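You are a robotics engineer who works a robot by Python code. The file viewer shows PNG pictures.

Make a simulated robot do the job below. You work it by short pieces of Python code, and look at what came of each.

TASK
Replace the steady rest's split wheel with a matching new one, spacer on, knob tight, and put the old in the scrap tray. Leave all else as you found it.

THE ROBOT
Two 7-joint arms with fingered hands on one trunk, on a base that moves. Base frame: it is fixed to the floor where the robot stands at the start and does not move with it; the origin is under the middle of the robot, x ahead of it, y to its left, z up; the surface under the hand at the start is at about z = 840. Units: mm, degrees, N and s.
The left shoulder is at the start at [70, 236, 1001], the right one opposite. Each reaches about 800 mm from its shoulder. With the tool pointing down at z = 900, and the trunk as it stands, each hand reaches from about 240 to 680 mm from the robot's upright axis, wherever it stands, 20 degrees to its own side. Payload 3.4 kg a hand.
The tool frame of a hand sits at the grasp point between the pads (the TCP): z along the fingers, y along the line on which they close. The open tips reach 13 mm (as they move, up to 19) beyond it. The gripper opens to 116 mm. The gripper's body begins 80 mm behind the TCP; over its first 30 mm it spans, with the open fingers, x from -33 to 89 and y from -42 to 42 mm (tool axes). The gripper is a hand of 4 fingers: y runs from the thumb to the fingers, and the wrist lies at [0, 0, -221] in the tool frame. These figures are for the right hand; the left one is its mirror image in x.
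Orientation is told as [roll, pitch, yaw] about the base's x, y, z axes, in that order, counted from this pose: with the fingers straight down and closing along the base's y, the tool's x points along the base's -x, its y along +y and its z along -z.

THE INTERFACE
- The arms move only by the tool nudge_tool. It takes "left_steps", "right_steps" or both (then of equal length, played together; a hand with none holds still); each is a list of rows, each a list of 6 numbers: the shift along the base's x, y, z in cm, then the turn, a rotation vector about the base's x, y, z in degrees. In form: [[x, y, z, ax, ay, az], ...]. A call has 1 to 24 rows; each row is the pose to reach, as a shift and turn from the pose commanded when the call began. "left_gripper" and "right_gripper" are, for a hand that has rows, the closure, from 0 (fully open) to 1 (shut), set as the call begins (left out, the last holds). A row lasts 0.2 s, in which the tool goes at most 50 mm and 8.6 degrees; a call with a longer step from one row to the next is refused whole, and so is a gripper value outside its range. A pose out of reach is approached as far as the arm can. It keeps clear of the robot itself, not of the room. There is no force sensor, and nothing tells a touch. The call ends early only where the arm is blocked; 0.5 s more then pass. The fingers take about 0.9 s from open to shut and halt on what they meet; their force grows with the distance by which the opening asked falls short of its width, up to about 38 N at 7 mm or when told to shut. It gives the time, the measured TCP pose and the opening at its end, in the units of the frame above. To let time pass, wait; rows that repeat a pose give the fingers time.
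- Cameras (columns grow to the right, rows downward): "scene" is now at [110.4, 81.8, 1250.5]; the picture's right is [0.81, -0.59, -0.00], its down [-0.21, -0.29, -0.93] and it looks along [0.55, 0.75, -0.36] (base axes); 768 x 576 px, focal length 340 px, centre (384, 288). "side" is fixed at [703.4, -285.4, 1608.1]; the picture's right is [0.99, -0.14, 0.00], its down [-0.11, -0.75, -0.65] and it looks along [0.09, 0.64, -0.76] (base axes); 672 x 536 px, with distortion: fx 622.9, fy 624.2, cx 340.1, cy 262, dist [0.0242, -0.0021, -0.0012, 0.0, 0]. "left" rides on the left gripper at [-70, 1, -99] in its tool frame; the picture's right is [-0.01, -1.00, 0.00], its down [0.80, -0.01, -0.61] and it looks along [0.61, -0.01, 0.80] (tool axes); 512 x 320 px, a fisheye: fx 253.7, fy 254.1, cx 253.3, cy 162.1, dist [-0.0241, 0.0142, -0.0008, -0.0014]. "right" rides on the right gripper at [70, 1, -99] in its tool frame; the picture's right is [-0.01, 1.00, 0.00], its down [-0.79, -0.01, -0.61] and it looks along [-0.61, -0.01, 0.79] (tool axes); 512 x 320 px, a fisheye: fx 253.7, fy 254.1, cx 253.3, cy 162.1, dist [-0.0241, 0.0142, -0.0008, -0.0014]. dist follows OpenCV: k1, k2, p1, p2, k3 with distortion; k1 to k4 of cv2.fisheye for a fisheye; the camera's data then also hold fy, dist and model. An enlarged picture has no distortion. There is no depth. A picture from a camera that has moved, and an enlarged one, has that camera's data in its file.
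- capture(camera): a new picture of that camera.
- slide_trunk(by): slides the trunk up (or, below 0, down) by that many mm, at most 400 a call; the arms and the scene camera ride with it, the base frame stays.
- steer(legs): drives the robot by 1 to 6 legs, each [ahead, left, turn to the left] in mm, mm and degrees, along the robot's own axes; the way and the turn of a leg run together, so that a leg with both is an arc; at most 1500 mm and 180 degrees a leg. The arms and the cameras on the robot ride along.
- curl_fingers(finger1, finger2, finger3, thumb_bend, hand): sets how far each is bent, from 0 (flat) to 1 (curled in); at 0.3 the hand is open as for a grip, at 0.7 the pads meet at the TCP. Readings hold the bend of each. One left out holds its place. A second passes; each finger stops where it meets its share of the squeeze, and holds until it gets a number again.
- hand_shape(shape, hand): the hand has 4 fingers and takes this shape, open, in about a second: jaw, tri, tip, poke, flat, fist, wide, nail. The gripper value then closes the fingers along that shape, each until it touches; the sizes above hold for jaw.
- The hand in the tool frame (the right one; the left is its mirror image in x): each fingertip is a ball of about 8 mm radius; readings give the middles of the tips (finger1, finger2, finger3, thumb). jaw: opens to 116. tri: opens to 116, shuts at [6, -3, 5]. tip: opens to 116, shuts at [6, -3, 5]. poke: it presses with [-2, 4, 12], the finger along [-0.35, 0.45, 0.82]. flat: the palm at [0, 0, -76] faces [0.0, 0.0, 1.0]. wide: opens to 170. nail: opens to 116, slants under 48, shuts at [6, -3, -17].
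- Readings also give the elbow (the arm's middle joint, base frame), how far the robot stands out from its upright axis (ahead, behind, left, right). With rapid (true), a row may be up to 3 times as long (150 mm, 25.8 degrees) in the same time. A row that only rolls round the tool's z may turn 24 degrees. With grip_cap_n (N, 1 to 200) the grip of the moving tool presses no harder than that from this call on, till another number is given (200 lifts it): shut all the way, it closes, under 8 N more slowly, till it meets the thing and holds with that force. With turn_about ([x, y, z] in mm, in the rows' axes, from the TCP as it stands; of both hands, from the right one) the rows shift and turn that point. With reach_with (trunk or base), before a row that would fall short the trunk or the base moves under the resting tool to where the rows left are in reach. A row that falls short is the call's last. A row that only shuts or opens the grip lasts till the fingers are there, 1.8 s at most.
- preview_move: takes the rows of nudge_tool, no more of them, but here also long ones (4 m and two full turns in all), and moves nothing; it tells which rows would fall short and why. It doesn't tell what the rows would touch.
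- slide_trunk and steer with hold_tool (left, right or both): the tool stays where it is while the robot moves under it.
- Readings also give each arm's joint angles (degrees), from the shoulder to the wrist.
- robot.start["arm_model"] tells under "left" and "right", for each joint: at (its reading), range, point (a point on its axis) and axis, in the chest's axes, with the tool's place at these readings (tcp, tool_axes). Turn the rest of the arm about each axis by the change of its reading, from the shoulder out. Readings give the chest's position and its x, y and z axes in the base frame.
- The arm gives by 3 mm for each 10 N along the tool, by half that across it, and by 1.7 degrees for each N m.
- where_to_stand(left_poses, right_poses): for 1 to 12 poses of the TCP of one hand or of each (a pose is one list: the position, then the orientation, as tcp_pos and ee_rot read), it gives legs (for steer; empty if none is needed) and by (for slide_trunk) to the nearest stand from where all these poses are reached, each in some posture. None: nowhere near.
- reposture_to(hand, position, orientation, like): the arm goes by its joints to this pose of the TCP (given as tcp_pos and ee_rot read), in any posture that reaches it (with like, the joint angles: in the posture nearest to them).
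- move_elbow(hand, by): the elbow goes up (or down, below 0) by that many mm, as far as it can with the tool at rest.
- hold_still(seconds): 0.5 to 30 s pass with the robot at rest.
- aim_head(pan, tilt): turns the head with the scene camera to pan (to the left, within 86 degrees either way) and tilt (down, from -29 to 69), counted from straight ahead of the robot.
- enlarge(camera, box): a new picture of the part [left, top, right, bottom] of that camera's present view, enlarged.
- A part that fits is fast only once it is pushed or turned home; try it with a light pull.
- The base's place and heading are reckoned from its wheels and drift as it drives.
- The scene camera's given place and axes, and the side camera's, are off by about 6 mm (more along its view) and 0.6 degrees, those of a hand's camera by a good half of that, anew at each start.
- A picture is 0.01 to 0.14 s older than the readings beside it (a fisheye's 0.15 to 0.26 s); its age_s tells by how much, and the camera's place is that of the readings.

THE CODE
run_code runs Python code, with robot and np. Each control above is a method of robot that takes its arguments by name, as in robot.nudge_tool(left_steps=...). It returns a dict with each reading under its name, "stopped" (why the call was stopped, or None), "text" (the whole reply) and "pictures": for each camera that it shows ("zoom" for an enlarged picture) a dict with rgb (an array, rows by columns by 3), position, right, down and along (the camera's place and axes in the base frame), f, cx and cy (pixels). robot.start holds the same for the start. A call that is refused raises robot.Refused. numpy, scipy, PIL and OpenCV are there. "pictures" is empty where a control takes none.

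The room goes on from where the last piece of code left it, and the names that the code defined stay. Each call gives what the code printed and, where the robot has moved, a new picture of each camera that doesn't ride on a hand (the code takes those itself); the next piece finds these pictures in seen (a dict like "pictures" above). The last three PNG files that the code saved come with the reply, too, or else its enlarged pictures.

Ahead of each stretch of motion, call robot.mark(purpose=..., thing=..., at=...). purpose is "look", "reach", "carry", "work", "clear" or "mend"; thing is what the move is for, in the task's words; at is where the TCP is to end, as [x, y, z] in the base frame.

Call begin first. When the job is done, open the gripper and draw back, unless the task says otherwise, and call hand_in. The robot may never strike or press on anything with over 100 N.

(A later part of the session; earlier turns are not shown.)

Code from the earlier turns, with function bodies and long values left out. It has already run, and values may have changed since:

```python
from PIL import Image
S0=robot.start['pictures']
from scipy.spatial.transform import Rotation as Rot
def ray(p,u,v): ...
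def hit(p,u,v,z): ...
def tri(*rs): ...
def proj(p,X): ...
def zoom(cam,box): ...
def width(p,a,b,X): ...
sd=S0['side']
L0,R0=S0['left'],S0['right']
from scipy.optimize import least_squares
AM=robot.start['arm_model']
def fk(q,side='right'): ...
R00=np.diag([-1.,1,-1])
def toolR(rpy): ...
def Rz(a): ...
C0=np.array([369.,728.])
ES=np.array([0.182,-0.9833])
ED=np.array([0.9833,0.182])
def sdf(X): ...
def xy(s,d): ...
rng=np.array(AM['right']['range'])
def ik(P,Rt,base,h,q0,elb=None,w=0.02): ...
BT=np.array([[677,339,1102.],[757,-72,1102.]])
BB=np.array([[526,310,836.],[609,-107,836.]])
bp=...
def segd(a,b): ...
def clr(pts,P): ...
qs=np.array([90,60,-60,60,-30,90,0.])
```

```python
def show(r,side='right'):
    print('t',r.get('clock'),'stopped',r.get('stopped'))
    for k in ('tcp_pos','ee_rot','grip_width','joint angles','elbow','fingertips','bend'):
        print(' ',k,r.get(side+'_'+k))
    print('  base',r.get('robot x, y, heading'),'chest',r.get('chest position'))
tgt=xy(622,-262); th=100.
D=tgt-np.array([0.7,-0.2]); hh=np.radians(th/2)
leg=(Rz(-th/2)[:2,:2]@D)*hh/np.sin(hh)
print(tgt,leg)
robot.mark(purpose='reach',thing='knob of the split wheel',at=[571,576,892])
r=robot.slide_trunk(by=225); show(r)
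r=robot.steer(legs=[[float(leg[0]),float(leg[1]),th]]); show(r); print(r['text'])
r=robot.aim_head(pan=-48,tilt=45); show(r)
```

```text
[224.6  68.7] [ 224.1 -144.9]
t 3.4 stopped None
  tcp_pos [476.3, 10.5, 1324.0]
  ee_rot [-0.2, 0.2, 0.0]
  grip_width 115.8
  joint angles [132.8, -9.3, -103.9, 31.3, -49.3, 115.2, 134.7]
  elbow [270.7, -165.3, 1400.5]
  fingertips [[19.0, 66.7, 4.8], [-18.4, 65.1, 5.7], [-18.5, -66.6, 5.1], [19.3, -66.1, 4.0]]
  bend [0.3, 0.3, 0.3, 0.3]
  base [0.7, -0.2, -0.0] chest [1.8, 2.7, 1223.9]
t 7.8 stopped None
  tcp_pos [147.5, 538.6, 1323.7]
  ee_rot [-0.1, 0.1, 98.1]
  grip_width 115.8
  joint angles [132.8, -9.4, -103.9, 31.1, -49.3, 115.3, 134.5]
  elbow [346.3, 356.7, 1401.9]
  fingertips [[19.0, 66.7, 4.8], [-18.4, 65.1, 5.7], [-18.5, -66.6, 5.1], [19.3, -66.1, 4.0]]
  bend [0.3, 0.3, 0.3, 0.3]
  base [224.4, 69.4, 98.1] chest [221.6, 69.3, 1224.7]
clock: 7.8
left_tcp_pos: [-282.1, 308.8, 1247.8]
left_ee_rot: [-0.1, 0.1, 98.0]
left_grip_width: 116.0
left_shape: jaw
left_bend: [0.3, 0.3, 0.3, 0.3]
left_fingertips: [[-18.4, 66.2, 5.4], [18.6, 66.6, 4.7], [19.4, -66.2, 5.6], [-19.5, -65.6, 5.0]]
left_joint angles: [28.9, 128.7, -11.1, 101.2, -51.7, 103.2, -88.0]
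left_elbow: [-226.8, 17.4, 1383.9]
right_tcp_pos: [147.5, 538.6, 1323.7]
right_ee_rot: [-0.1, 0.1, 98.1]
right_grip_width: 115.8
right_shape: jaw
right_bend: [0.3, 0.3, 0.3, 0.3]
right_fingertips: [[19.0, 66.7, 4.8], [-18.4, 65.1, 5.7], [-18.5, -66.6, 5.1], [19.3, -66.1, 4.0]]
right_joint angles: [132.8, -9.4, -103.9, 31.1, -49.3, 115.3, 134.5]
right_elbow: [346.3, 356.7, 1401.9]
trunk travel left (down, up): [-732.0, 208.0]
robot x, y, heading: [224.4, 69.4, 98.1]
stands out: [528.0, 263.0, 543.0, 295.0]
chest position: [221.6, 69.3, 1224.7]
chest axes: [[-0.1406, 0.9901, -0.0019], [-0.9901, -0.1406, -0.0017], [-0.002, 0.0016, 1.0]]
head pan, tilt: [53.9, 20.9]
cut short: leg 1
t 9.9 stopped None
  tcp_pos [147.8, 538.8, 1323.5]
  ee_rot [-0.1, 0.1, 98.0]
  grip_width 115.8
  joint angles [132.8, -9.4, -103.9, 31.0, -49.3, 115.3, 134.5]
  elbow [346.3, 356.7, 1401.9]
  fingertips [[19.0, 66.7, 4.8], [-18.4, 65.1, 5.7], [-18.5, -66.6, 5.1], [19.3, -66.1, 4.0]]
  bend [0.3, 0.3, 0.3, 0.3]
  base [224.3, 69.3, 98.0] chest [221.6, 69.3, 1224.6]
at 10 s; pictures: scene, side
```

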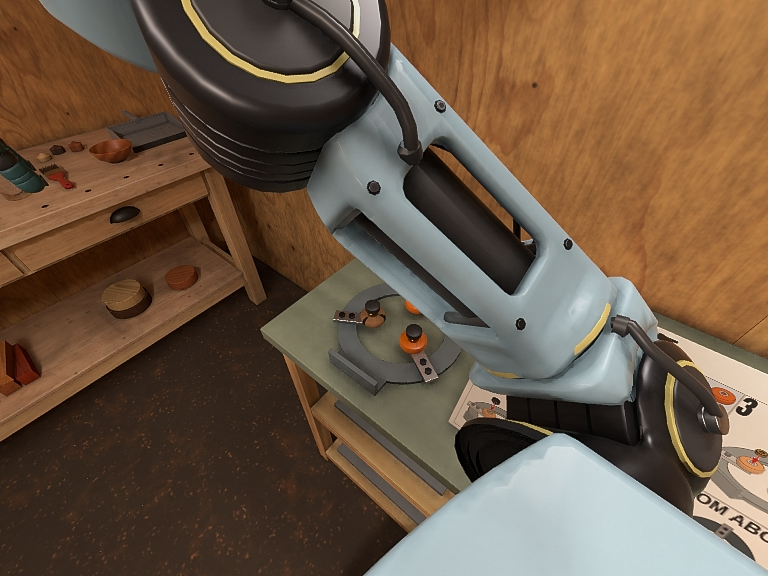

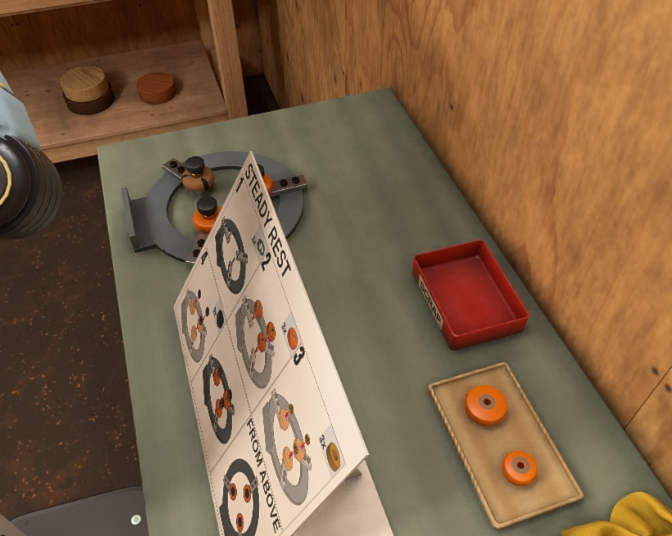

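```python
sc=seen['scene']; sd1=seen['side']
print({k:v for k,v in sc.items() if k!='rgb'})
print('led',hit(sd1,135,520,228),sdf(hit(sd1,135,520,228)))
print('led start',hit(L0,1202/3,235/3,228))
print(proj(sc,[[571,576,900],[591.6,469,900],[369,728,832],[526,310,836]]))
a=sd1['rgb'].astype(int)-sd['rgb'].astype(int)
Image.fromarray(np.clip(np.abs(a)*3,0,255).astype(np.uint8)).save('diff.png')
zs=zoom('scene',[320,270,460,400]); Image.fromarray(zs['rgb']).save('a.png')
z=zoom('scene',[260,340,480,560]); Image.fromarray(z['rgb']).save('b.png')
```

```text
{'position': array([ 269.1,  185.6, 1435.2]), 'right': array([ 0.8, -0.6,  0. ]), 'down': array([-0.5, -0.5, -0.7]), 'along': array([ 0.5,  0.5, -0.7]), 'f': 339.5, 'cx': 384.0, 'cy': 288.0, 'age_s': 0.027}
led [331.1 227.3 228. ] [ 485.5 -128.4]
led start [ 127.8 -134.6  228. ]
[[373.9 301.7]
 [415.6 327. ]
 [262.4 326.4]
 [448.2 421.6]]
at 10 s; pictures: diff.png, a.png, b.png
```

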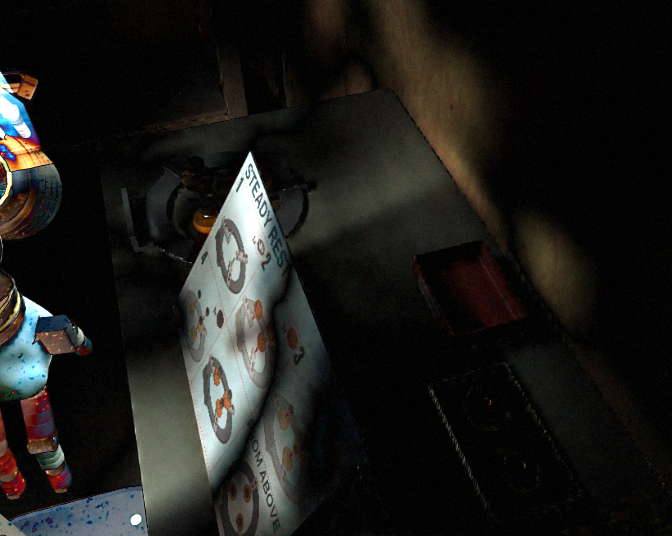

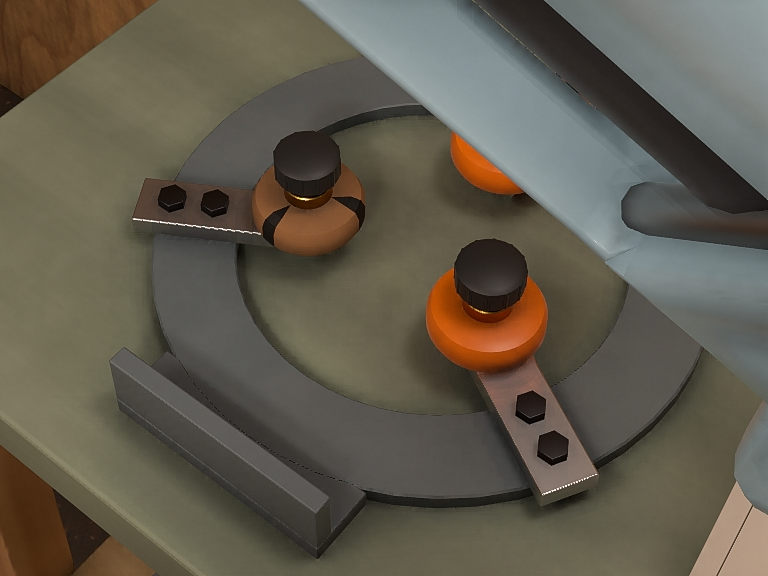

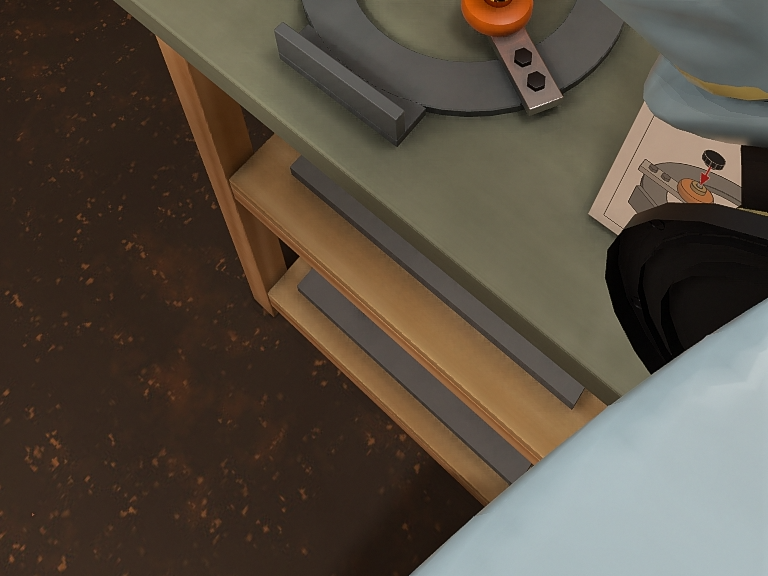

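```python
base=np.array([221.6,69.3,98.05]); H=223.6
cur=r
qn=np.array(r['right_joint angles'])
def simpath(q,poses,verbose=True):
    for P,yaw in poses:
        q,e,pts=ik(P,toolR([0,0,yaw]),base,H,q,w=0.05)
        if verbose: print(np.array(P,float),round(yaw),q,'e%.1f'%e,'elb',pts[3],clr(pts,P))
    return q
P0=np.array(r['right_tcp_pos']); P1=np.array([571,576,990.])
q=simpath(qn,[(P0+(P1-P0)*t,98+(60-98)*t) for t in np.linspace(0.1,1,10)]+[((571,576,892),45)])
print('swivel')
for el in (-100,-50,0,25,50,100):
    qq,e,pts=ik((571,576,892),toolR([0,0,45]),base,H,q,elb=el); print(el,qq,round(e,1),pts[3],clr(pts,(571,576,892)))
rows=[list(np.r_[(P1-P0)*t/10,0,0,(60-98)*t]) for t in np.linspace(1/14,1,14)]
print(robot.preview_move(right_steps=rows)['text'])
```

```text
[ 190.1  542.5 1290.2] 94 [ 133.3    6.2 -105.3   56.1  -48.7  106.4  143.9] e0.1 elb [ 421.4  373.3 1407.8] [284, 400, 557]
[ 232.4  546.2 1256.8] 90 [ 133.4   17.3 -107.8   71.4  -50.1  100.8  148.9] e0.0 elb [ 474.7  377.  1403.5] [284, 365, 510]
[ 274.8  550.  1223.5] 87 [ 133.4   26.7 -110.8   82.5  -52.5   96.5  152.1] e0.0 elb [ 519.   375.  1393.3] [283, 333, 465]
[ 317.1  553.7 1190.1] 83 [ 133.2   35.2 -114.4   90.8  -55.9   93.1  154.1] e0.0 elb [ 557.5  369.  1379.2] [271, 303, 421]
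[ 359.4  557.4 1156.8] 79 [ 132.8   43.1 -118.2   97.   -60.    90.3  155.2] e0.0 elb [ 591.1  360.  1362.1] [255, 275, 379]
[ 401.7  561.1 1123.4] 75 [ 132.3   50.5 -122.1  101.   -64.6   88.1  155.4] e0.0 elb [ 620.2  348.5 1342.7] [235, 247, 341]
[ 444.   564.8 1090. ] 71 [ 131.4   57.4 -125.9  103.1  -69.5   86.1  154.8] e0.0 elb [ 644.5  335.4 1322. ] [215, 222, 308]
[ 486.4  568.6 1056.7] 68 [ 130.1   63.6 -129.5  103.2  -74.3   84.1  153.3] e0.0 elb [ 663.7  321.7 1301.6] [195, 200, 281]
[ 528.7  572.3 1023.3] 64 [ 128.3   68.7 -132.5  101.3  -78.3   81.7  151. ] e0.0 elb [ 677.6  309.  1282.9] [177, 177, 262]
[571. 576. 990.] 60 [ 125.8   72.3 -135.1   97.4  -81.1   78.5  148.1] e0.0 elb [ 686.4  299.5 1267.6] [163, 155, 253]
[571. 576. 892.] 45 [ 112.4   67.6 -138.5   93.2  -82.3   62.4  163.2] e0.0 elb [ 673.9  324.1 1250.9] [149, 127, 253]
swivel
-100 [  30.6   65.2  -34.6   93.2 -111.3   89.9  159.8] 0.0 [ 674.4  289.4 1124.6] [26, 26, 253]
-50 [  57.3   72.7  -70.    93.2 -100.1   79.3  162.8] 0.0 [ 684.9  299.9 1174.6] [73, 64, 253]
0 [  97.3   71.8 -118.6   93.2  -88.9   68.4  163.7] 0.0 [ 681.6  314.6 1224.6] [123, 105, 253]
25 [ 111.8   67.8 -137.6   93.2  -82.6   62.7  163.2] 0.0 [ 674.4  323.6 1249.6] [147, 126, 253]
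50 [ 116.2   65.7 -144.    93.2  -79.8   60.2  162.8] 0.0 [ 670.1  327.7 1259.9] [158, 135, 253]
100 [ 116.2   65.7 -144.    93.2  -79.8   60.2  162.8] 0.0 [ 670.1  327.7 1259.9] [158, 135, 253]
every row is in reach
right fingertips at the last pose, as now bent (base frame): [[506.0, 591.0, 986.0], [525.0, 624.0, 986.0], [639.0, 558.0, 986.0], [620.0, 526.0, 986.0]]
at 10 s; pictures: scene, side
```

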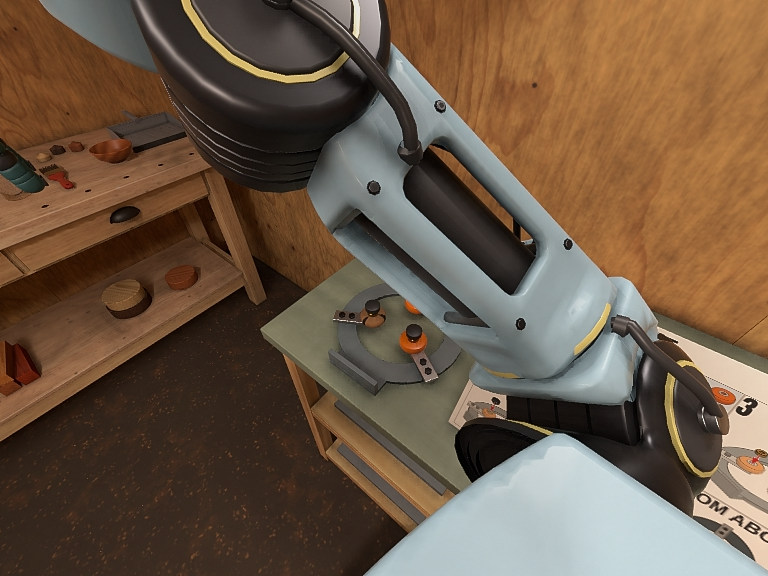

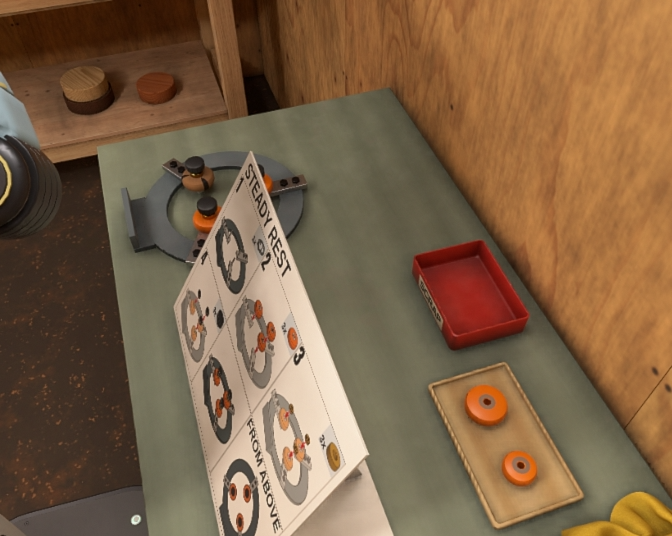

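```python
LOG=[]
def pose(r=None):
    r=r or cur
    return np.array(r['right_tcp_pos'],float), toolR(r['right_ee_rot'])
def do(rows,grip=None,**kw):
    global cur
    a=dict(right_steps=[[float(v) for v in x] for x in rows],**kw)
    if grip is not None: a['right_gripper']=float(grip)
    cur=robot.nudge_tool(**a); LOG.append({k:v for k,v in cur.items() if k!='pictures'})
    return cur
def ease(n):
    t=np.arange(1,n+1)/n
    return 0.5*t+0.5*(1-np.cos(np.pi*t))/2
def rows_to(P,yaw,n=None,via=None,v=40.,w=6.5):
    p,Rm=pose(); rv=Rot.from_matrix(toolR([0,0,yaw])@Rm.T).as_rotvec(degrees=True)
    pts=np.array([p]+([np.array(x,float) for x in via] if via else [])+[np.array(P,float)])
    if via:
        for _ in range(3):
            new=[pts[0]]
            for i in range(len(pts)-1):
                a,b=pts[i],pts[i+1]
                if i>0: new.append(0.75*a+0.25*b)
                if i<len(pts)-2: new.append(0.25*a+0.75*b)
            pts=np.array(new+[pts[-1]])
    L=np.r_[0,np.cumsum(np.linalg.norm(np.diff(pts,axis=0),axis=1))]+np.arange(len(pts))*1e-9
    n=n or int(max(2,np.ceil(max(L[-1]/v,np.linalg.norm(rv)/w)*1.1)))
    return [np.r_[(np.array([np.interp(t*L[-1],L,pts[:,k]) for k in range(3)])-p)/10,rv*t] for t in ease(n)]
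def go(P,yaw,grip=None,n=None,via=None,v=40.,w=6.5,**kw):
    r=do(rows_to(P,yaw,n,via,v,w),grip,**kw); st(); return r
def st():
    r=cur
    e=np.array(r['right_elbow'])
    print('t',r['clock'],r['stopped'],'tcp',r['right_tcp_pos'],r['right_ee_rot'],'w',r['right_grip_width'],'q',r['right_joint angles'],'elb',r['right_elbow'],'elb-board %.0f'%np.linalg.norm(bp-e,axis=1).min(),'chest',r['chest position'])
    for l in r['text'].split('\n'):
        if ':' not in l or l.split(':')[0] not in r: print('   ',l)
def cap(cam): return robot.capture(camera=cam)['pictures'][cam]
def save(p,name,scale=1):
    im=Image.fromarray(p['rgb'])
    if scale!=1: im=im.resize((int(im.width*scale),int(im.height*scale)),Image.LANCZOS)
    im.save(name)
go((535,573,1020),64,grip=0.62)
print(cur['right_fingertips'])
h1=cap('right'); h1['r']=cur; save(h1,'h.png',2)
```

```text
t 14.0 None tcp [536.9, 574.3, 1021.8] [0.2, 0.1, 64.1] w 43.9 q [124.2, 71.3, -126.6, 101.1, -80.4, 84.2, 149.8] elb [681.0, 307.1, 1269.7] elb-board 168 chest [223.4, 70.8, 1223.1]
[[19.1, 29.2, 4.2], [-17.8, 29.6, 4.6], [-19.0, -29.5, 3.9], [19.1, -30.4, 5.1]]
at 14 s; pictures: scene, side, h.png
```

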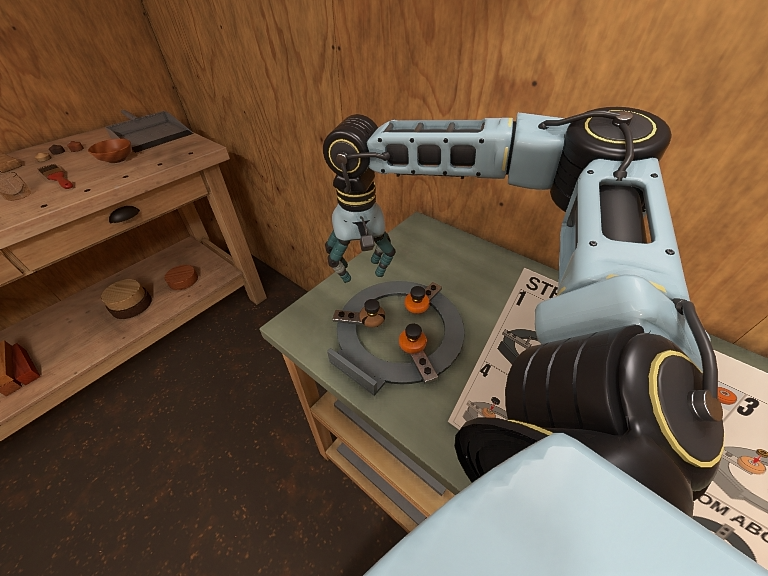

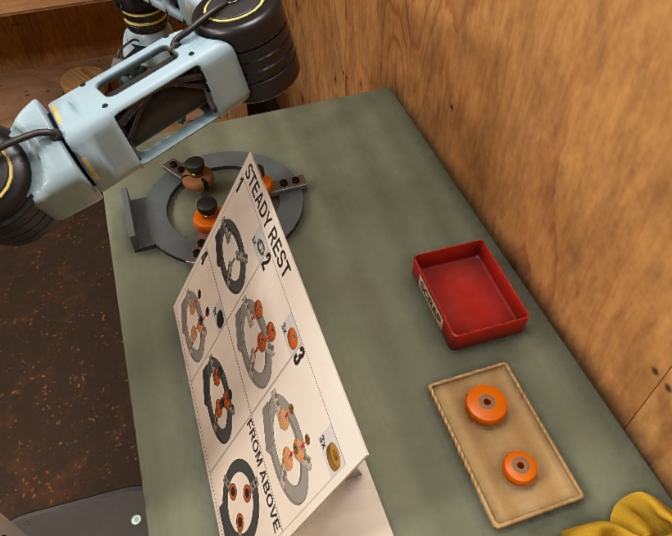

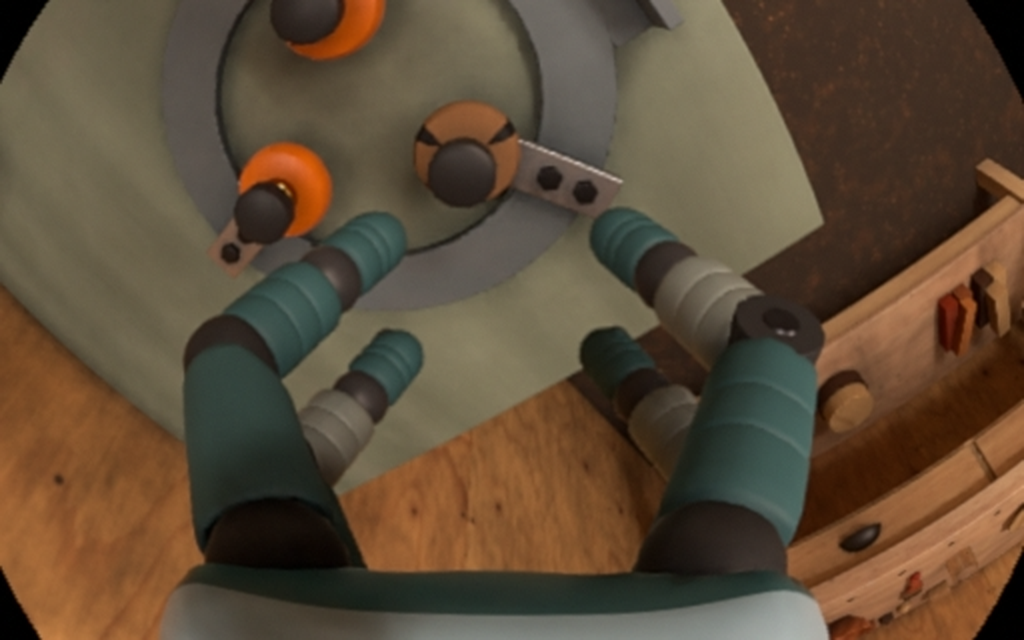

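```python
np.set_printoptions(precision=2,suppress=True)
zh1=zoom('right',[190,35,330,122]); zh1['r']=cur; save(zh1,'a.png',2)
zf1=zoom('right',[160,85,350,205]); zf1['r']=cur; save(zf1,'b.png',2)
zs1=zoom('scene',[325,250,453,346]); save(zs1,'c.png')
for z in (h1,zh1,zf1,zs1): print({k:v for k,v in z.items() if k not in('rgb','r')},z['rgb'].shape)
```

```text
{'position': array([ 506.2,  511.2, 1121.4]), 'right': array([-0.9 ,  0.44,  0.  ]), 'down': array([0.35, 0.71, 0.61]), 'along': array([ 0.27,  0.54, -0.8 ]), 'f': 253.7, 'cx': 253.3, 'cy': 162.1, 'fy': 254.1, 'dist': array([-0.02,  0.01, -0.  , -0.  ]), 'model': 'fisheye', 'age_s': 0.173} (320, 512, 3)
{'position': array([ 506.2,  511.2, 1121.4]), 'right': array([-0.9 ,  0.44,  0.  ]), 'down': array([0.35, 0.71, 0.61]), 'along': array([ 0.27,  0.54, -0.8 ]), 'f': 817.0, 'cx': 229.9, 'cy': 554.1, 'age_s': 0.173} (512, 512, 3)
{'position': array([ 506.2,  511.2, 1121.4]), 'right': array([-0.9 ,  0.44,  0.  ]), 'down': array([0.35, 0.71, 0.61]), 'along': array([ 0.27,  0.54, -0.8 ]), 'f': 626.1, 'cx': 250.8, 'cy': 303.4, 'age_s': 0.173} (512, 512, 3)
{'position': array([ 271.4,  185.5, 1433. ]), 'right': array([ 0.77, -0.64,  0.  ]), 'down': array([-0.46, -0.54, -0.71]), 'along': array([ 0.46,  0.54, -0.71]), 'f': 2037.1, 'cx': 354.0, 'cy': 228.0, 'age_s': 0.028} (576, 768, 3)
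at 14 s; pictures: a.png, b.png, c.png
```

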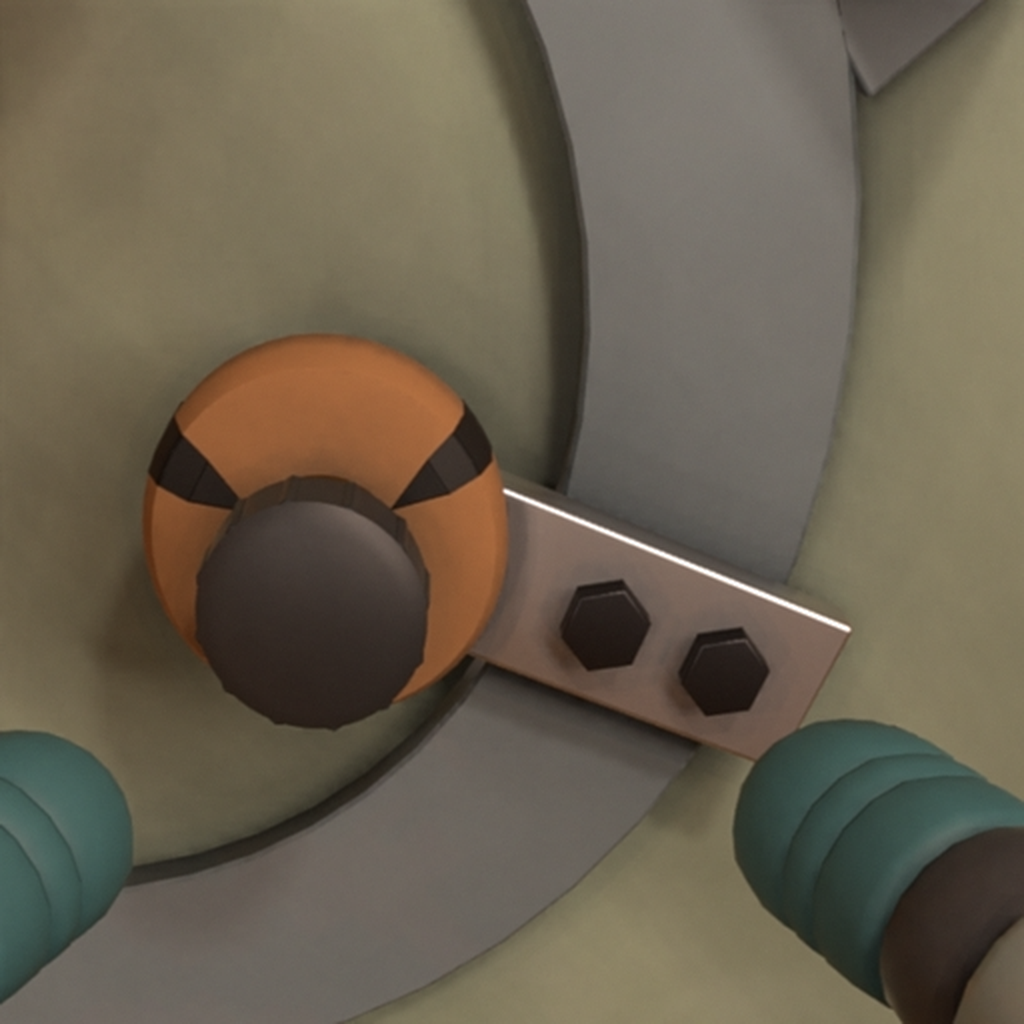

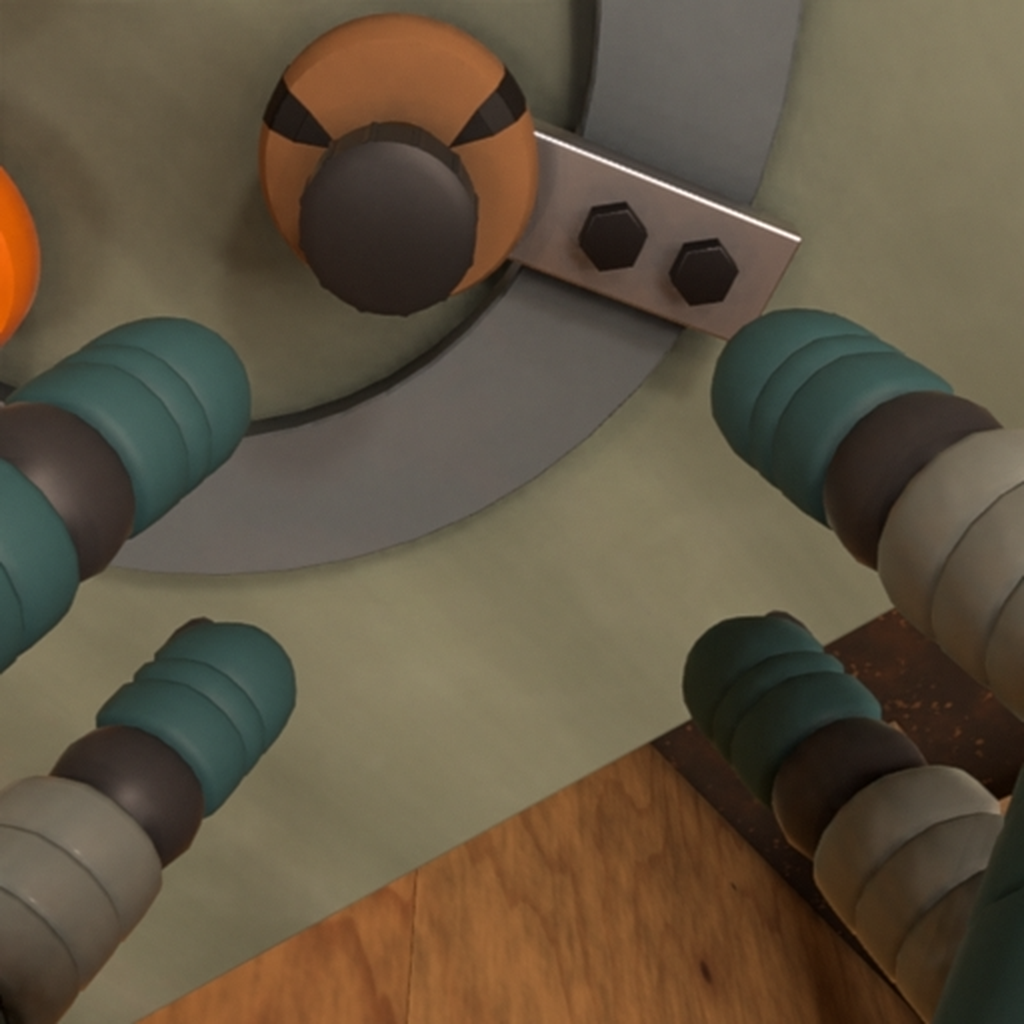

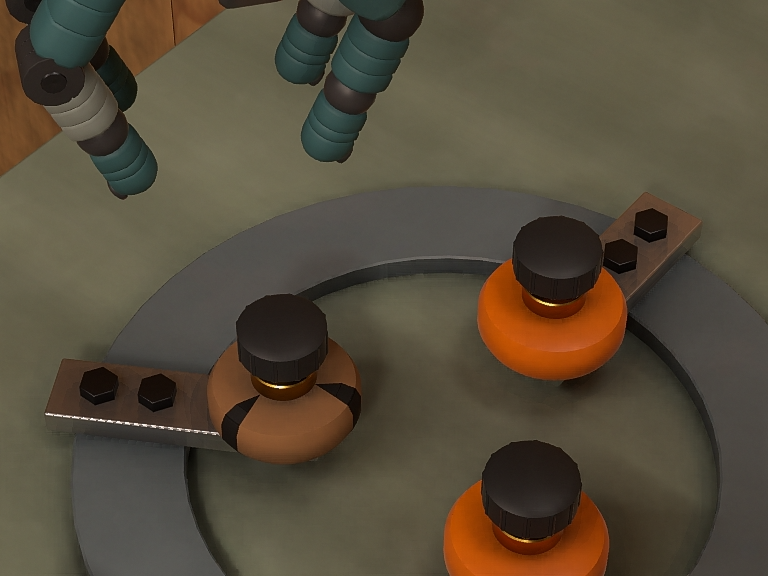

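```python
def t2b(r,X): p,Rm=pose(r); return p+np.atleast_2d(X)@Rm.T
def b2t(r,X): p,Rm=pose(r); return (np.atleast_2d(X)-p)@Rm
tips=np.array([[19,29.9,4.5],[-19,29.9,4.5],[-19,-29.9,4.5],[19,-29.9,4.5]])
print(proj(zf1,t2b(cur,tips))*2+0.5)
print(proj(zs1,t2b(cur,tips)))
print('cam in tool',b2t(cur,zf1['position']))
print('knob',tri(ray(zh1,313/2,613/2),ray(zs1,282,323)))
print('bolt in',tri(ray(zh1,605.5/2,629/2),ray(zs1,157,388)))
print('bolt out',tri(ray(zh1,724/2,677/2),ray(zs1,99,381)))
print('corner',tri(ray(zh1,851/2,630/2),ray(zs1,45,414)))
for z in (898,901,904): 
    X=hit(zh1,313/2,613/2,z); print(X,width(zh1,(196/2,613/2),(430/2,613/2),X))
```

```text
[[834.44 358.63]
 [781.36 677.19]
 [234.24 680.13]
 [176.33 363.32]]
[[112.49 159.95]
 [ 92.51  78.87]
 [280.36  49.15]
 [307.93 127.59]]
cam in tool [[ 70.35   0.4  -99.48]]
knob (array([563.86, 575.9 , 896.19]), [2.5797846100663797, 2.579784610066157])
bolt in (array([531.29, 611.59, 854.48]), [2.881508496729422, 2.881508496729545])
bolt out (array([516.23, 627.18, 856.42]), [2.940322594762363, 2.9403225947621214])
corner (array([494.06, 630.99, 851.34]), [3.046416320282159, 3.046416320282123])
[561.28 576.83 898.  ] 32.502484223201776
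[560.54 575.95 901.  ] 32.06601397848554
[559.8  575.07 904.  ] 31.629543733769314
at 14 s; pictures: none, as the robot has not moved
```

```python
from scipy.ndimage import map_coordinates, gaussian_filter
from PIL import ImageDraw
def edges(p,c,r0,angs,dr=6,sig=0.8,ry=None):
    img=gaussian_filter(p['rgb'].astype(float),(sig,sig,0)); out=[]
    for a in np.radians(angs):
        d=np.array([np.cos(a),np.sin(a)]); 
        rr0=r0 if ry is None else 1/np.hypot(d[0]/r0,d[1]/ry)
        rr=np.arange(rr0-dr,rr0+dr,0.2)
        xs=c[0]+rr*d[0]; ys=c[1]+rr*d[1]
        pr=np.stack([map_coordinates(img[...,k],[ys,xs],order=3,mode='nearest') for k in range(3)],1)
        g=np.linalg.norm(np.gradient(pr,axis=0),axis=1); i=g.argmax()
        out.append((xs[i],ys[i]))
    return np.array(out)
def conefit(p,E):
    D=np.array([ray(p,*e)[1] for e in E]); d0=D.mean(0)
    s=least_squares(lambda n:(D@n-1)*1e3,np.linalg.lstsq(D,np.ones(len(D)),rcond=None)[0],loss='soft_l1',f_scale=0.05)
    n=s.x; al=np.arccos(1/np.linalg.norm(n)); d=n/np.linalg.norm(n)
    return proj(p,p['position']+100*d)[0],al
def draw(p,pts,name,scale=2,col=(255,255,0),rad=1.5):
    im=Image.fromarray(p['rgb']).resize((p['rgb'].shape[1]*scale,p['rgb'].shape[0]*scale),Image.LANCZOS); d=ImageDraw.Draw(im)
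    cols=[(255,255,0),(0,255,255),(255,0,255),(0,255,0),(255,0,0),(255,255,255)]
    for j,P in enumerate(pts):
        for u,v in np.atleast_2d(P):
            u=(u+0.5)*scale-0.5; v=(v+0.5)*scale-0.5; d.ellipse([u-rad,v-rad,u+rad,v+rad],fill=cols[j%6])
    im.save(name)
Es=[];TC=[]
for c,r0,an in [((793/2,390/2),40,np.arange(140,290,5)),((751/2,683/2),33.5,np.arange(140,275,5)),((229/2,689/2),33.5,np.arange(-85,40,5)),((170/2,398/2),40,np.arange(-110,40,5))]:
    E=edges(zf1,c,r0,an,dr=4); Es.append(E); cc,al=conefit(zf1,E); TC.append(cc); print(cc*2,8/np.sin(al))
draw(zf1,Es+[np.array(TC)],'a.png')
```

```text
[791.34 389.98] 129.30622441180088
[749.16 682.15] 152.25529988928966
[227.01 688.2 ] 151.67429278465403
[168.89 398.06] 130.39622780334977
at 14 s; pictures: a.png
```

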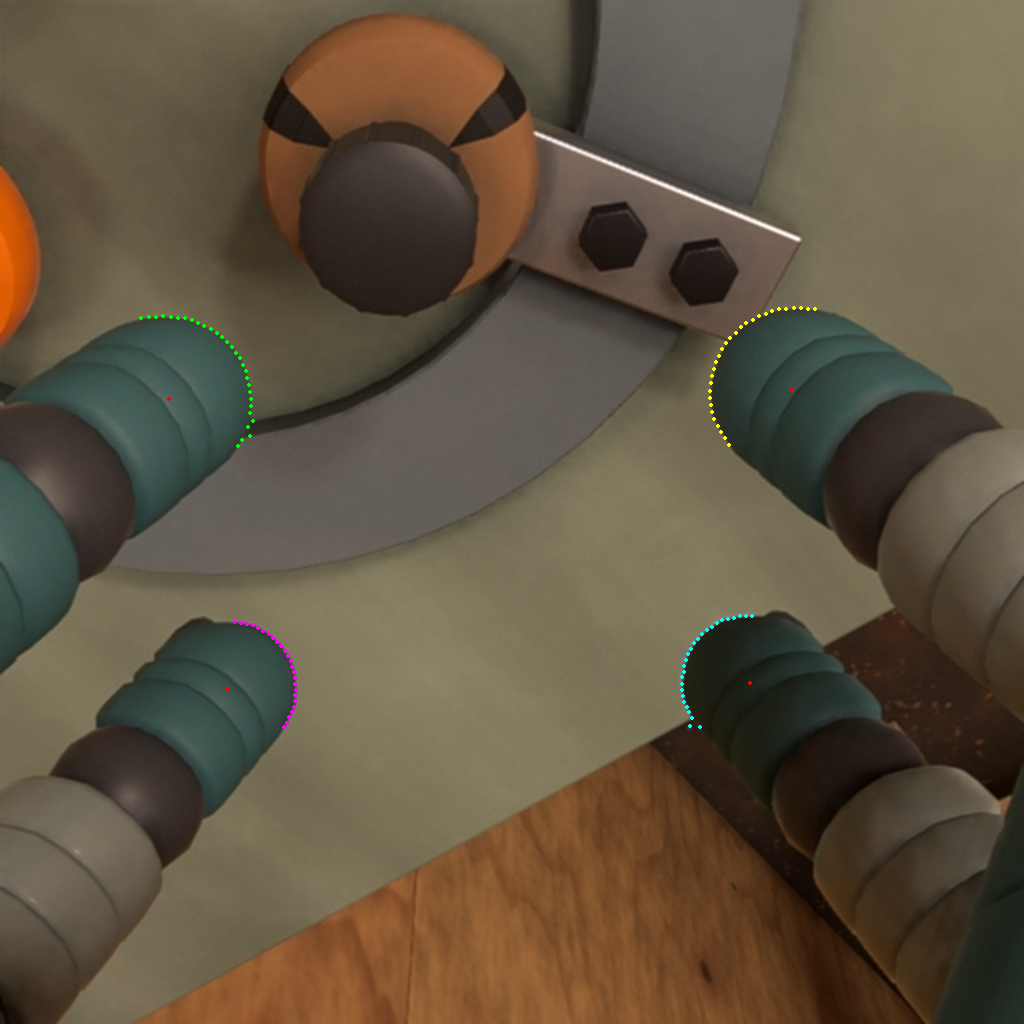

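```python
def corr(p,c):
    A=np.stack([p['right'],p['down'],p['along']],1); u,_,vt=np.linalg.svd(A); A=u@vt
    B=A@Rot.from_rotvec(np.radians(c[3:6])).as_matrix()
    q=dict(p); q['position']=np.array(p['position'])+A@c[:3]; q['right'],q['down'],q['along']=B.T
    return q
OBS=[]  # (camname, pic, uv, pointname or fixed xyz, sigma_mm)
def add(cam,p,uv,X,sig=0.3): OBS.append((cam,{k:v for k,v in p.items() if k not in('rgb',)},np.array(uv,float),X,sig))
for tc,X in zip(TC,t2b(cur,tips)): add('h',zf1,tc,X,0.3)
zd1=zoom('side',[150,140,262,230]); 
add('h',zh1,(312.5/2,612.5/2),'knob',0.4); add('s',zs1,(282,323),'knob',0.6)
add('h',zh1,(605/2,628.5/2),'bi'); add('s',zs1,(157,388),'bi',0.5)
add('h',zh1,(723.5/2,676.5/2),'bo'); add('s',zs1,(99,381),'bo',0.5)
add('h',zh1,(850.5/2,629.5/2),'co'); add('s',zs1,(45,414),'co',0.5)
zs1b=zoom('scene',[325,230,400,290]); 
save(zd1,'a.png'); save(zs1b,'b.png')
```

```text
at 14 s; pictures: a.png, b.png
```

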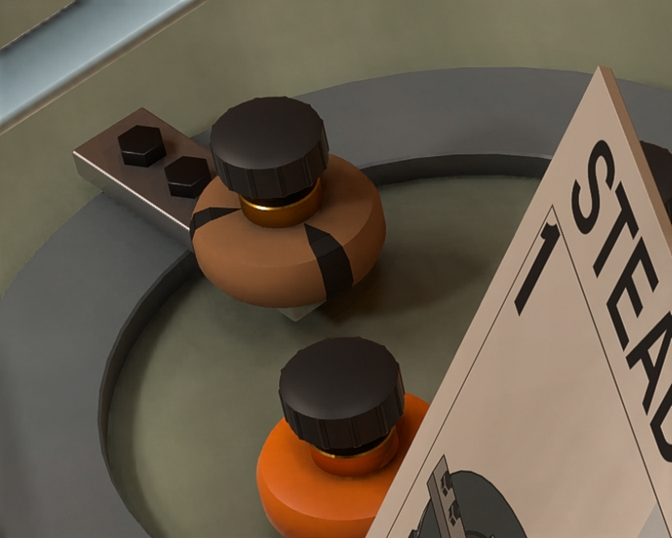

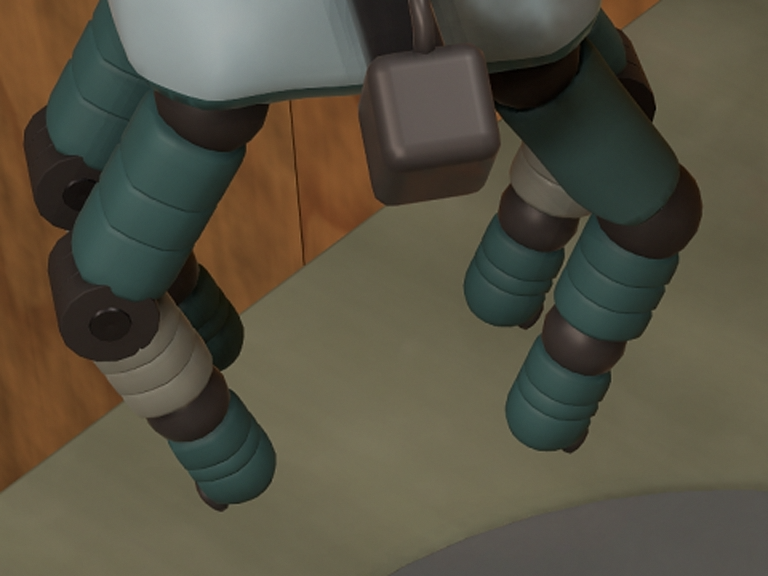

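```python
Es=[]
for i,c,r0,an in [(0,(231,460),44,np.arange(-20,80,5)),(2,(506,285),42,np.arange(85,200,5)),(3,(549,407),44,np.arange(80,200,5))]:
    E=edges(zs1b,c,r0,an,dr=5,sig=1.2); Es.append(E)
    X=t2b(cur,tips[i])[0]; al=np.arcsin(7.7/np.linalg.norm(X-zs1b['position']))
    D=np.array([ray(zs1b,*e)[1] for e in E])
    s=least_squares(lambda uv:(np.arccos(D@ray(zs1b,*uv)[1])-al)*3000,c,loss='soft_l1',diff_step=1e-4); print(s.x,np.abs(s.fun).mean())
    add('s',zs1b,s.x,X,0.5)
add('d',zd1,(269,132),'knob',0.6); add('d',zd1,(188,172),'bi',0.5); add('d',zd1,(141,140),'bo',0.5); add('d',zd1,(73,153),'co',0.5)
PTS=dict(knob=[563,576,898],bi=[531,611,855],bo=[516,627,855],co=[494,631,851])
CAL={k:np.zeros(6) for k in 'hsd'}
PRI=dict(h=np.array([2.5,2.5,5,.35,.35,.35]),s=np.array([4,4,8,.6,.6,.6]),d=np.array([7,7,10,.7,.7,.7]))
def ba(verbose=True):
    global CAL,PTS
    names=list(PTS)
    loc=[]
    for cam,p,uv,X,sig in OBS:
        o,d=ray(p,*uv); A=np.stack([p['right'],p['down'],p['along']],1); u,_,vt=np.linalg.svd(A); A=u@vt
        dl=A.T@d; e1=np.cross([0,1,0],dl); e1/=np.linalg.norm(e1); e2=np.cross(dl,e1)
        loc.append((cam,o,A,np.array([e1,e2]),X,sig))
    def f(x):
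        C={k:x[6*i:6*i+6] for i,k in enumerate('hsd')}; P={n:x[18+3*i:21+3*i] for i,n in enumerate(names)}
        RC={k:Rot.from_rotvec(np.radians(C[k][3:])).as_matrix() for k in C}
        res=[]
        for cam,o,A,E,X,sig in loc:
            Xw=P[X] if isinstance(X,str) else X
            res+=list(E@(RC[cam].T@(A.T@(Xw-o)-C[cam][:3]))/sig)
        for k in C: res+=list(C[k]/PRI[k])
        res.append((P['bi'][2]-P['bo'][2])/0.2)
        return np.array(res)
    x0=np.r_[np.concatenate([CAL[k] for k in 'hsd']),np.concatenate([PTS[n] for n in names])]
    s=least_squares(f,x0,x_scale='jac'); x=s.x
    sg=np.sqrt(np.diag(np.linalg.inv(s.jac.T@s.jac)))
    CAL={k:x[6*i:6*i+6] for i,k in enumerate('hsd')}; PTS={n:x[18+3*i:21+3*i] for i,n in enumerate(names)}
    if verbose:
        for i,k in enumerate('hsd'): print(k,CAL[k],'+-',sg[6*i:6*i+6])
        for i,n in enumerate(names): print(n,PTS[n],'+-',sg[18+3*i:21+3*i])
        print('res mm',[ (o[0],o[3] if isinstance(o[3],str) else 'tip',round(float(np.linalg.norm(s.fun[2*i:2*i+2])*o[4]),1)) for i,o in enumerate(OBS)])
ba()
```

```text
[234.18 461.69] 0.14185244245229575
[502.13 287.22] 0.1921532300336456
[545.47 410.23] 0.17198631951326052
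h [ 1.98 -1.97 -7.1  -0.21  0.11  0.15] +- [0.65 0.7  0.6  0.29 0.26 0.2 ]
s [-0.45 -0.79 -4.22  0.15 -0.46  0.15] +- [2.89 3.07 4.62 0.28 0.26 0.3 ]
d [-7.9  -1.05  2.34  0.09 -0.41 -0.16] +- [5.83 5.98 9.33 0.35 0.32 0.58]
knob [555.82 571.82 908.35] +- [0.98 1.17 2.42]
bi [524.22 607.81 866.35] +- [0.91 1.66 3.01]
bo [509.79 624.28 866.36] +- [0.85 1.82 3.02]
co [487.99 628.73 860.25] +- [0.8  1.98 3.3 ]
res mm [('h', 'tip', 0.2), ('h', 'tip', 0.4), ('h', 'tip', 0.2), ('h', 'tip', 0.5), ('h', 'knob', 0.5), ('s', 'knob', 0.7), ('h', 'bi', 0.1), ('s', 'bi', 0.1), ('h', 'bo', 0.1), ('s', 'bo', 0.1), ('h', 'co', 0.1), ('s', 'co', 0.1), ('s', 'tip', 0.3), ('s', 'tip', 0.4), ('s', 'tip', 0.0), ('d', 'knob', 0.6), ('d', 'bi', 0.1), ('d', 'bo', 0.2), ('d', 'co', 0.2)]
at 14 s; pictures: none, as the robot has not moved
```

```python
robot.mark(purpose='reach',thing='knob of the split wheel',at=[556,572,905])
go((556,572,935),48,v=25)
print(cur['right_fingertips'])
zf2=zoom('right',[175,70,335,215]); zf2['r']=cur; save(zf2,'a.png',2)
zs2=zoom('scene',[325,250,453,346]); save(zs2,'b.png')
zd2=zoom('side',[140,120,252,210]); save(zd2,'c.png')
```

```text
t 15.3 None tcp [553.6, 570.7, 936.3] [-0.3, 0.2, 48.2] w 43.7 q [107.1, 73.0, -122.5, 99.2, -87.5, 73.7, 164.3] elb [684.6, 308.3, 1245.5] elb-board 144 chest [224.5, 69.6, 1227.8]
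[[19.1, 29.2, 4.2], [-17.8, 29.6, 4.6], [-19.0, -29.5, 3.9], [19.1, -30.4, 5.1]]
at 15 s; pictures: scene, side, a.png, b.png, c.png
```

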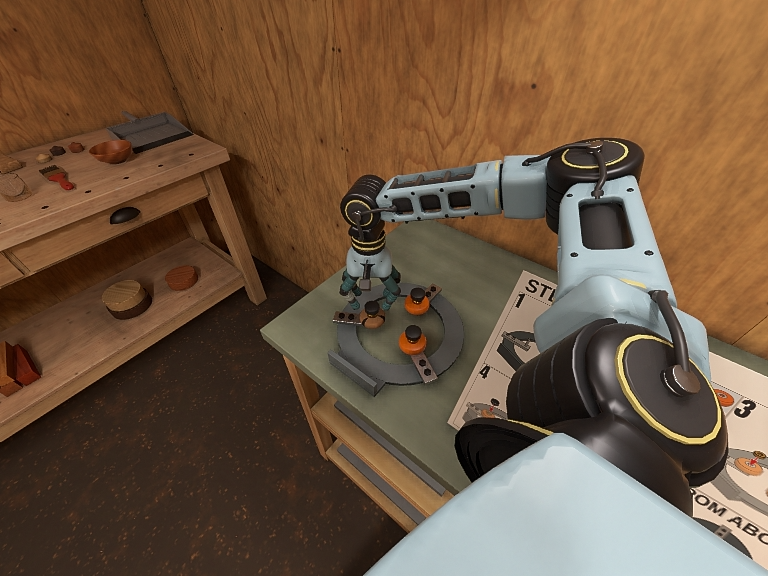

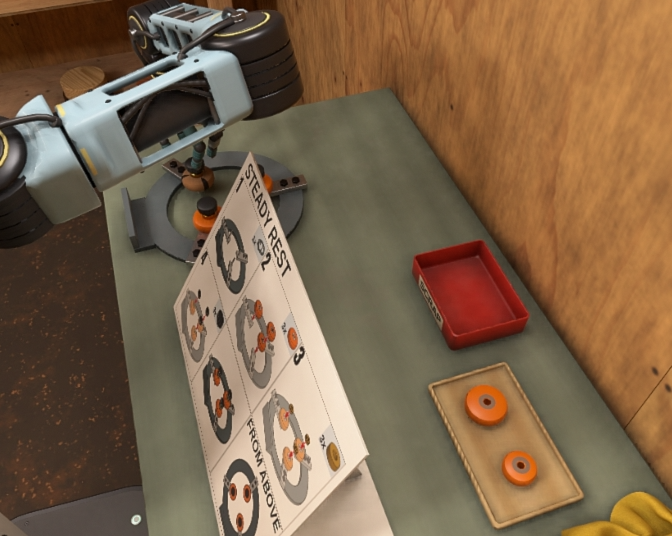

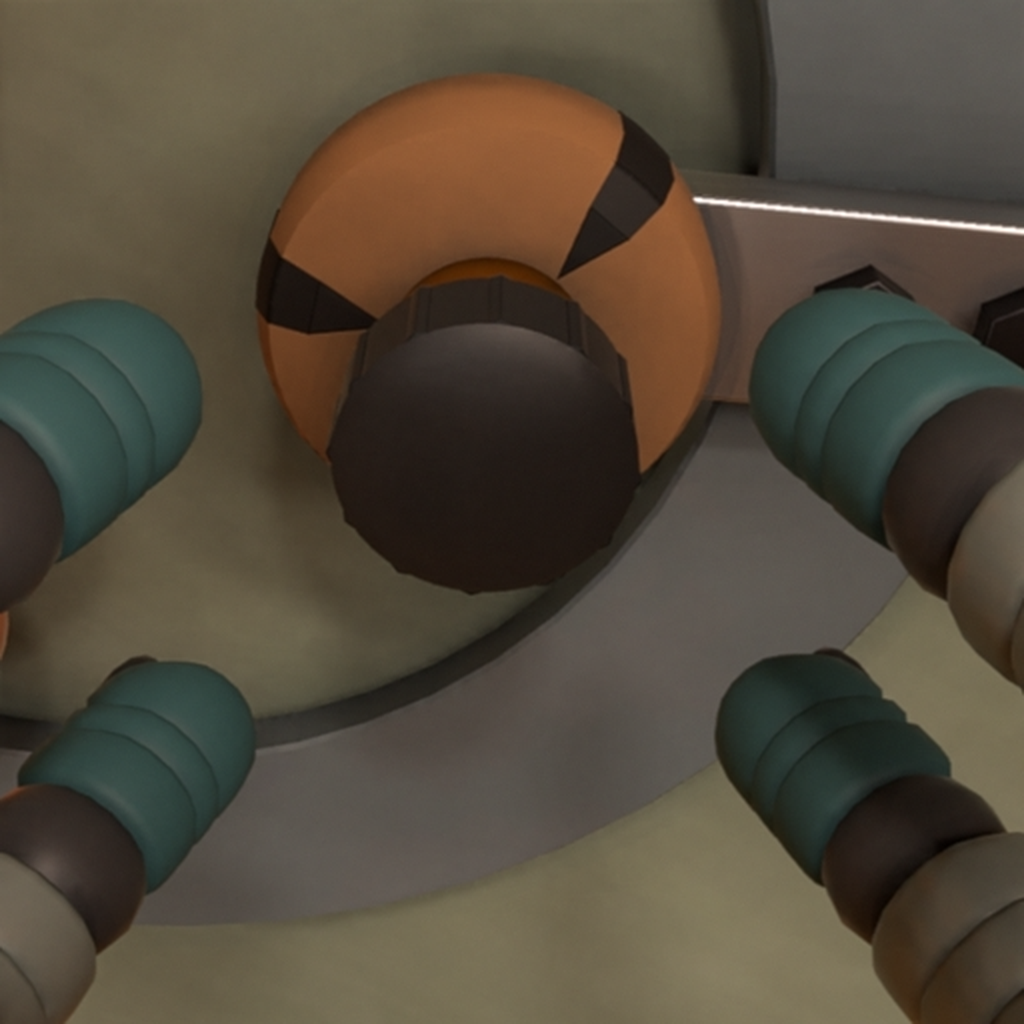

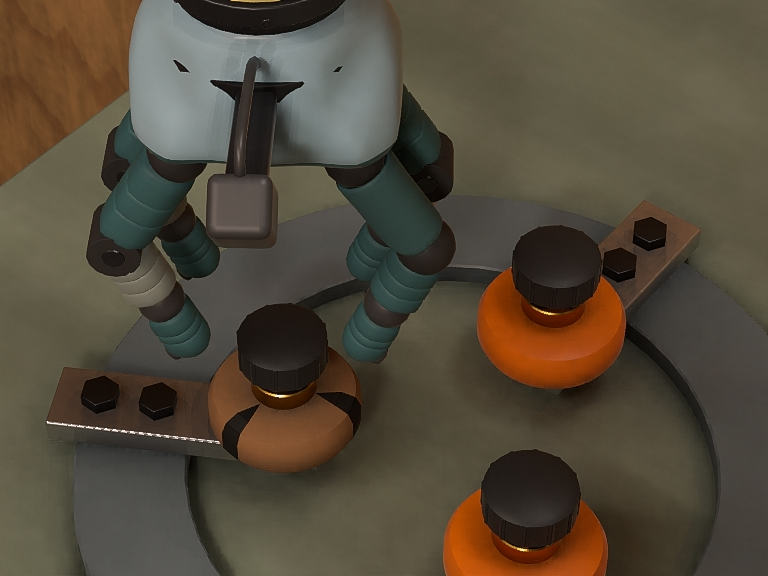

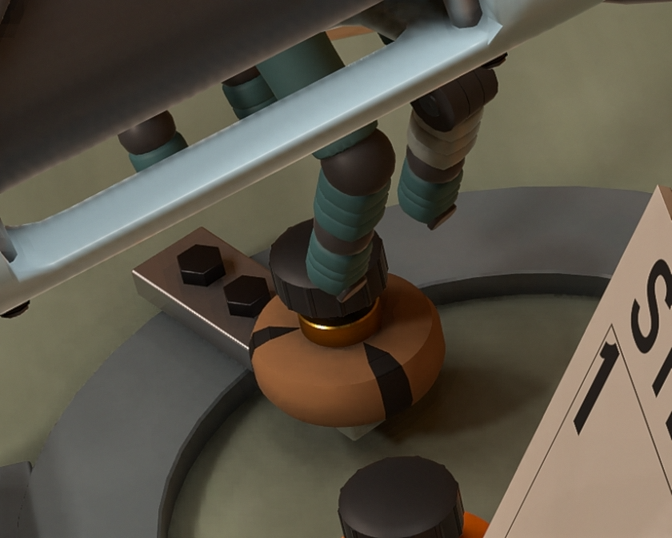

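```python
def h2(u,v,s=2): return ((u+0.5)/s-0.5,(v+0.5)/s-0.5)
def circfit(p,E,z,r=None):
    X=np.array([hit(p,*e,z)[:2] for e in E]); c0=X.mean(0)
    if r is None:
        s=least_squares(lambda x:np.linalg.norm(X-x[:2],axis=1)-x[2],np.r_[c0,np.linalg.norm(X-c0,axis=1).mean()],loss='soft_l1',f_scale=0.15); return s.x
    s=least_squares(lambda x:np.linalg.norm(X-x,axis=1)-r,c0,loss='soft_l1',f_scale=0.15); return np.r_[s.x,r]
add('h',zf2,h2(378,320),'c1',0.4); add('h',zf2,h2(558,278),'c2',0.4)
add('h',zh1,h2(240,503),'c1',0.5); add('h',zh1,h2(394,508),'c2',0.5)
add('s',zs1,(258,397),'c1',0.6); add('s',zs1,(316,385),'c2',0.6)
add('s',zs2,(258,405),'c1',0.6); add('s',zs2,(316,392),'c2',0.6)
add('s',zs2,(157,396),'bi',0.6); add('s',zs2,(100,389),'bo',0.6); add('s',zs2,(47,422),'co',0.6); add('s',zs2,(282,332),'knob',0.6)
E2=edges(zf2,h2(484,457),77,np.r_[np.arange(-5,185,5),np.arange(215,325,5)],dr=4,ry=67)
pc=corr(zf2,CAL['h']); c=circfit(pc,E2,908); print(c); uv=proj(pc,[c[0],c[1],908])[0]; print(uv*2)
add('h',zf2,uv,'knob',0.3)
PTS['c1']=[558,560,882]; PTS['c2']=[545,570,882]
# which crack is which
print(hit(corr(zs1,CAL['s']),258,397,882),hit(corr(zs1,CAL['s']),316,385,882),hit(pc,*h2(378,320),882),hit(pc,*h2(558,278),882))
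draw(zf2,[E2,uv],'a.png')
```

```text
[555.04 571.64  15.63]
[484.08 465.73]
[542.12 569.45 882.  ] [561.45 560.49 882.  ] [561.62 560.54 882.  ] [543.22 570.53 882.  ]
at 15 s; pictures: a.png
```

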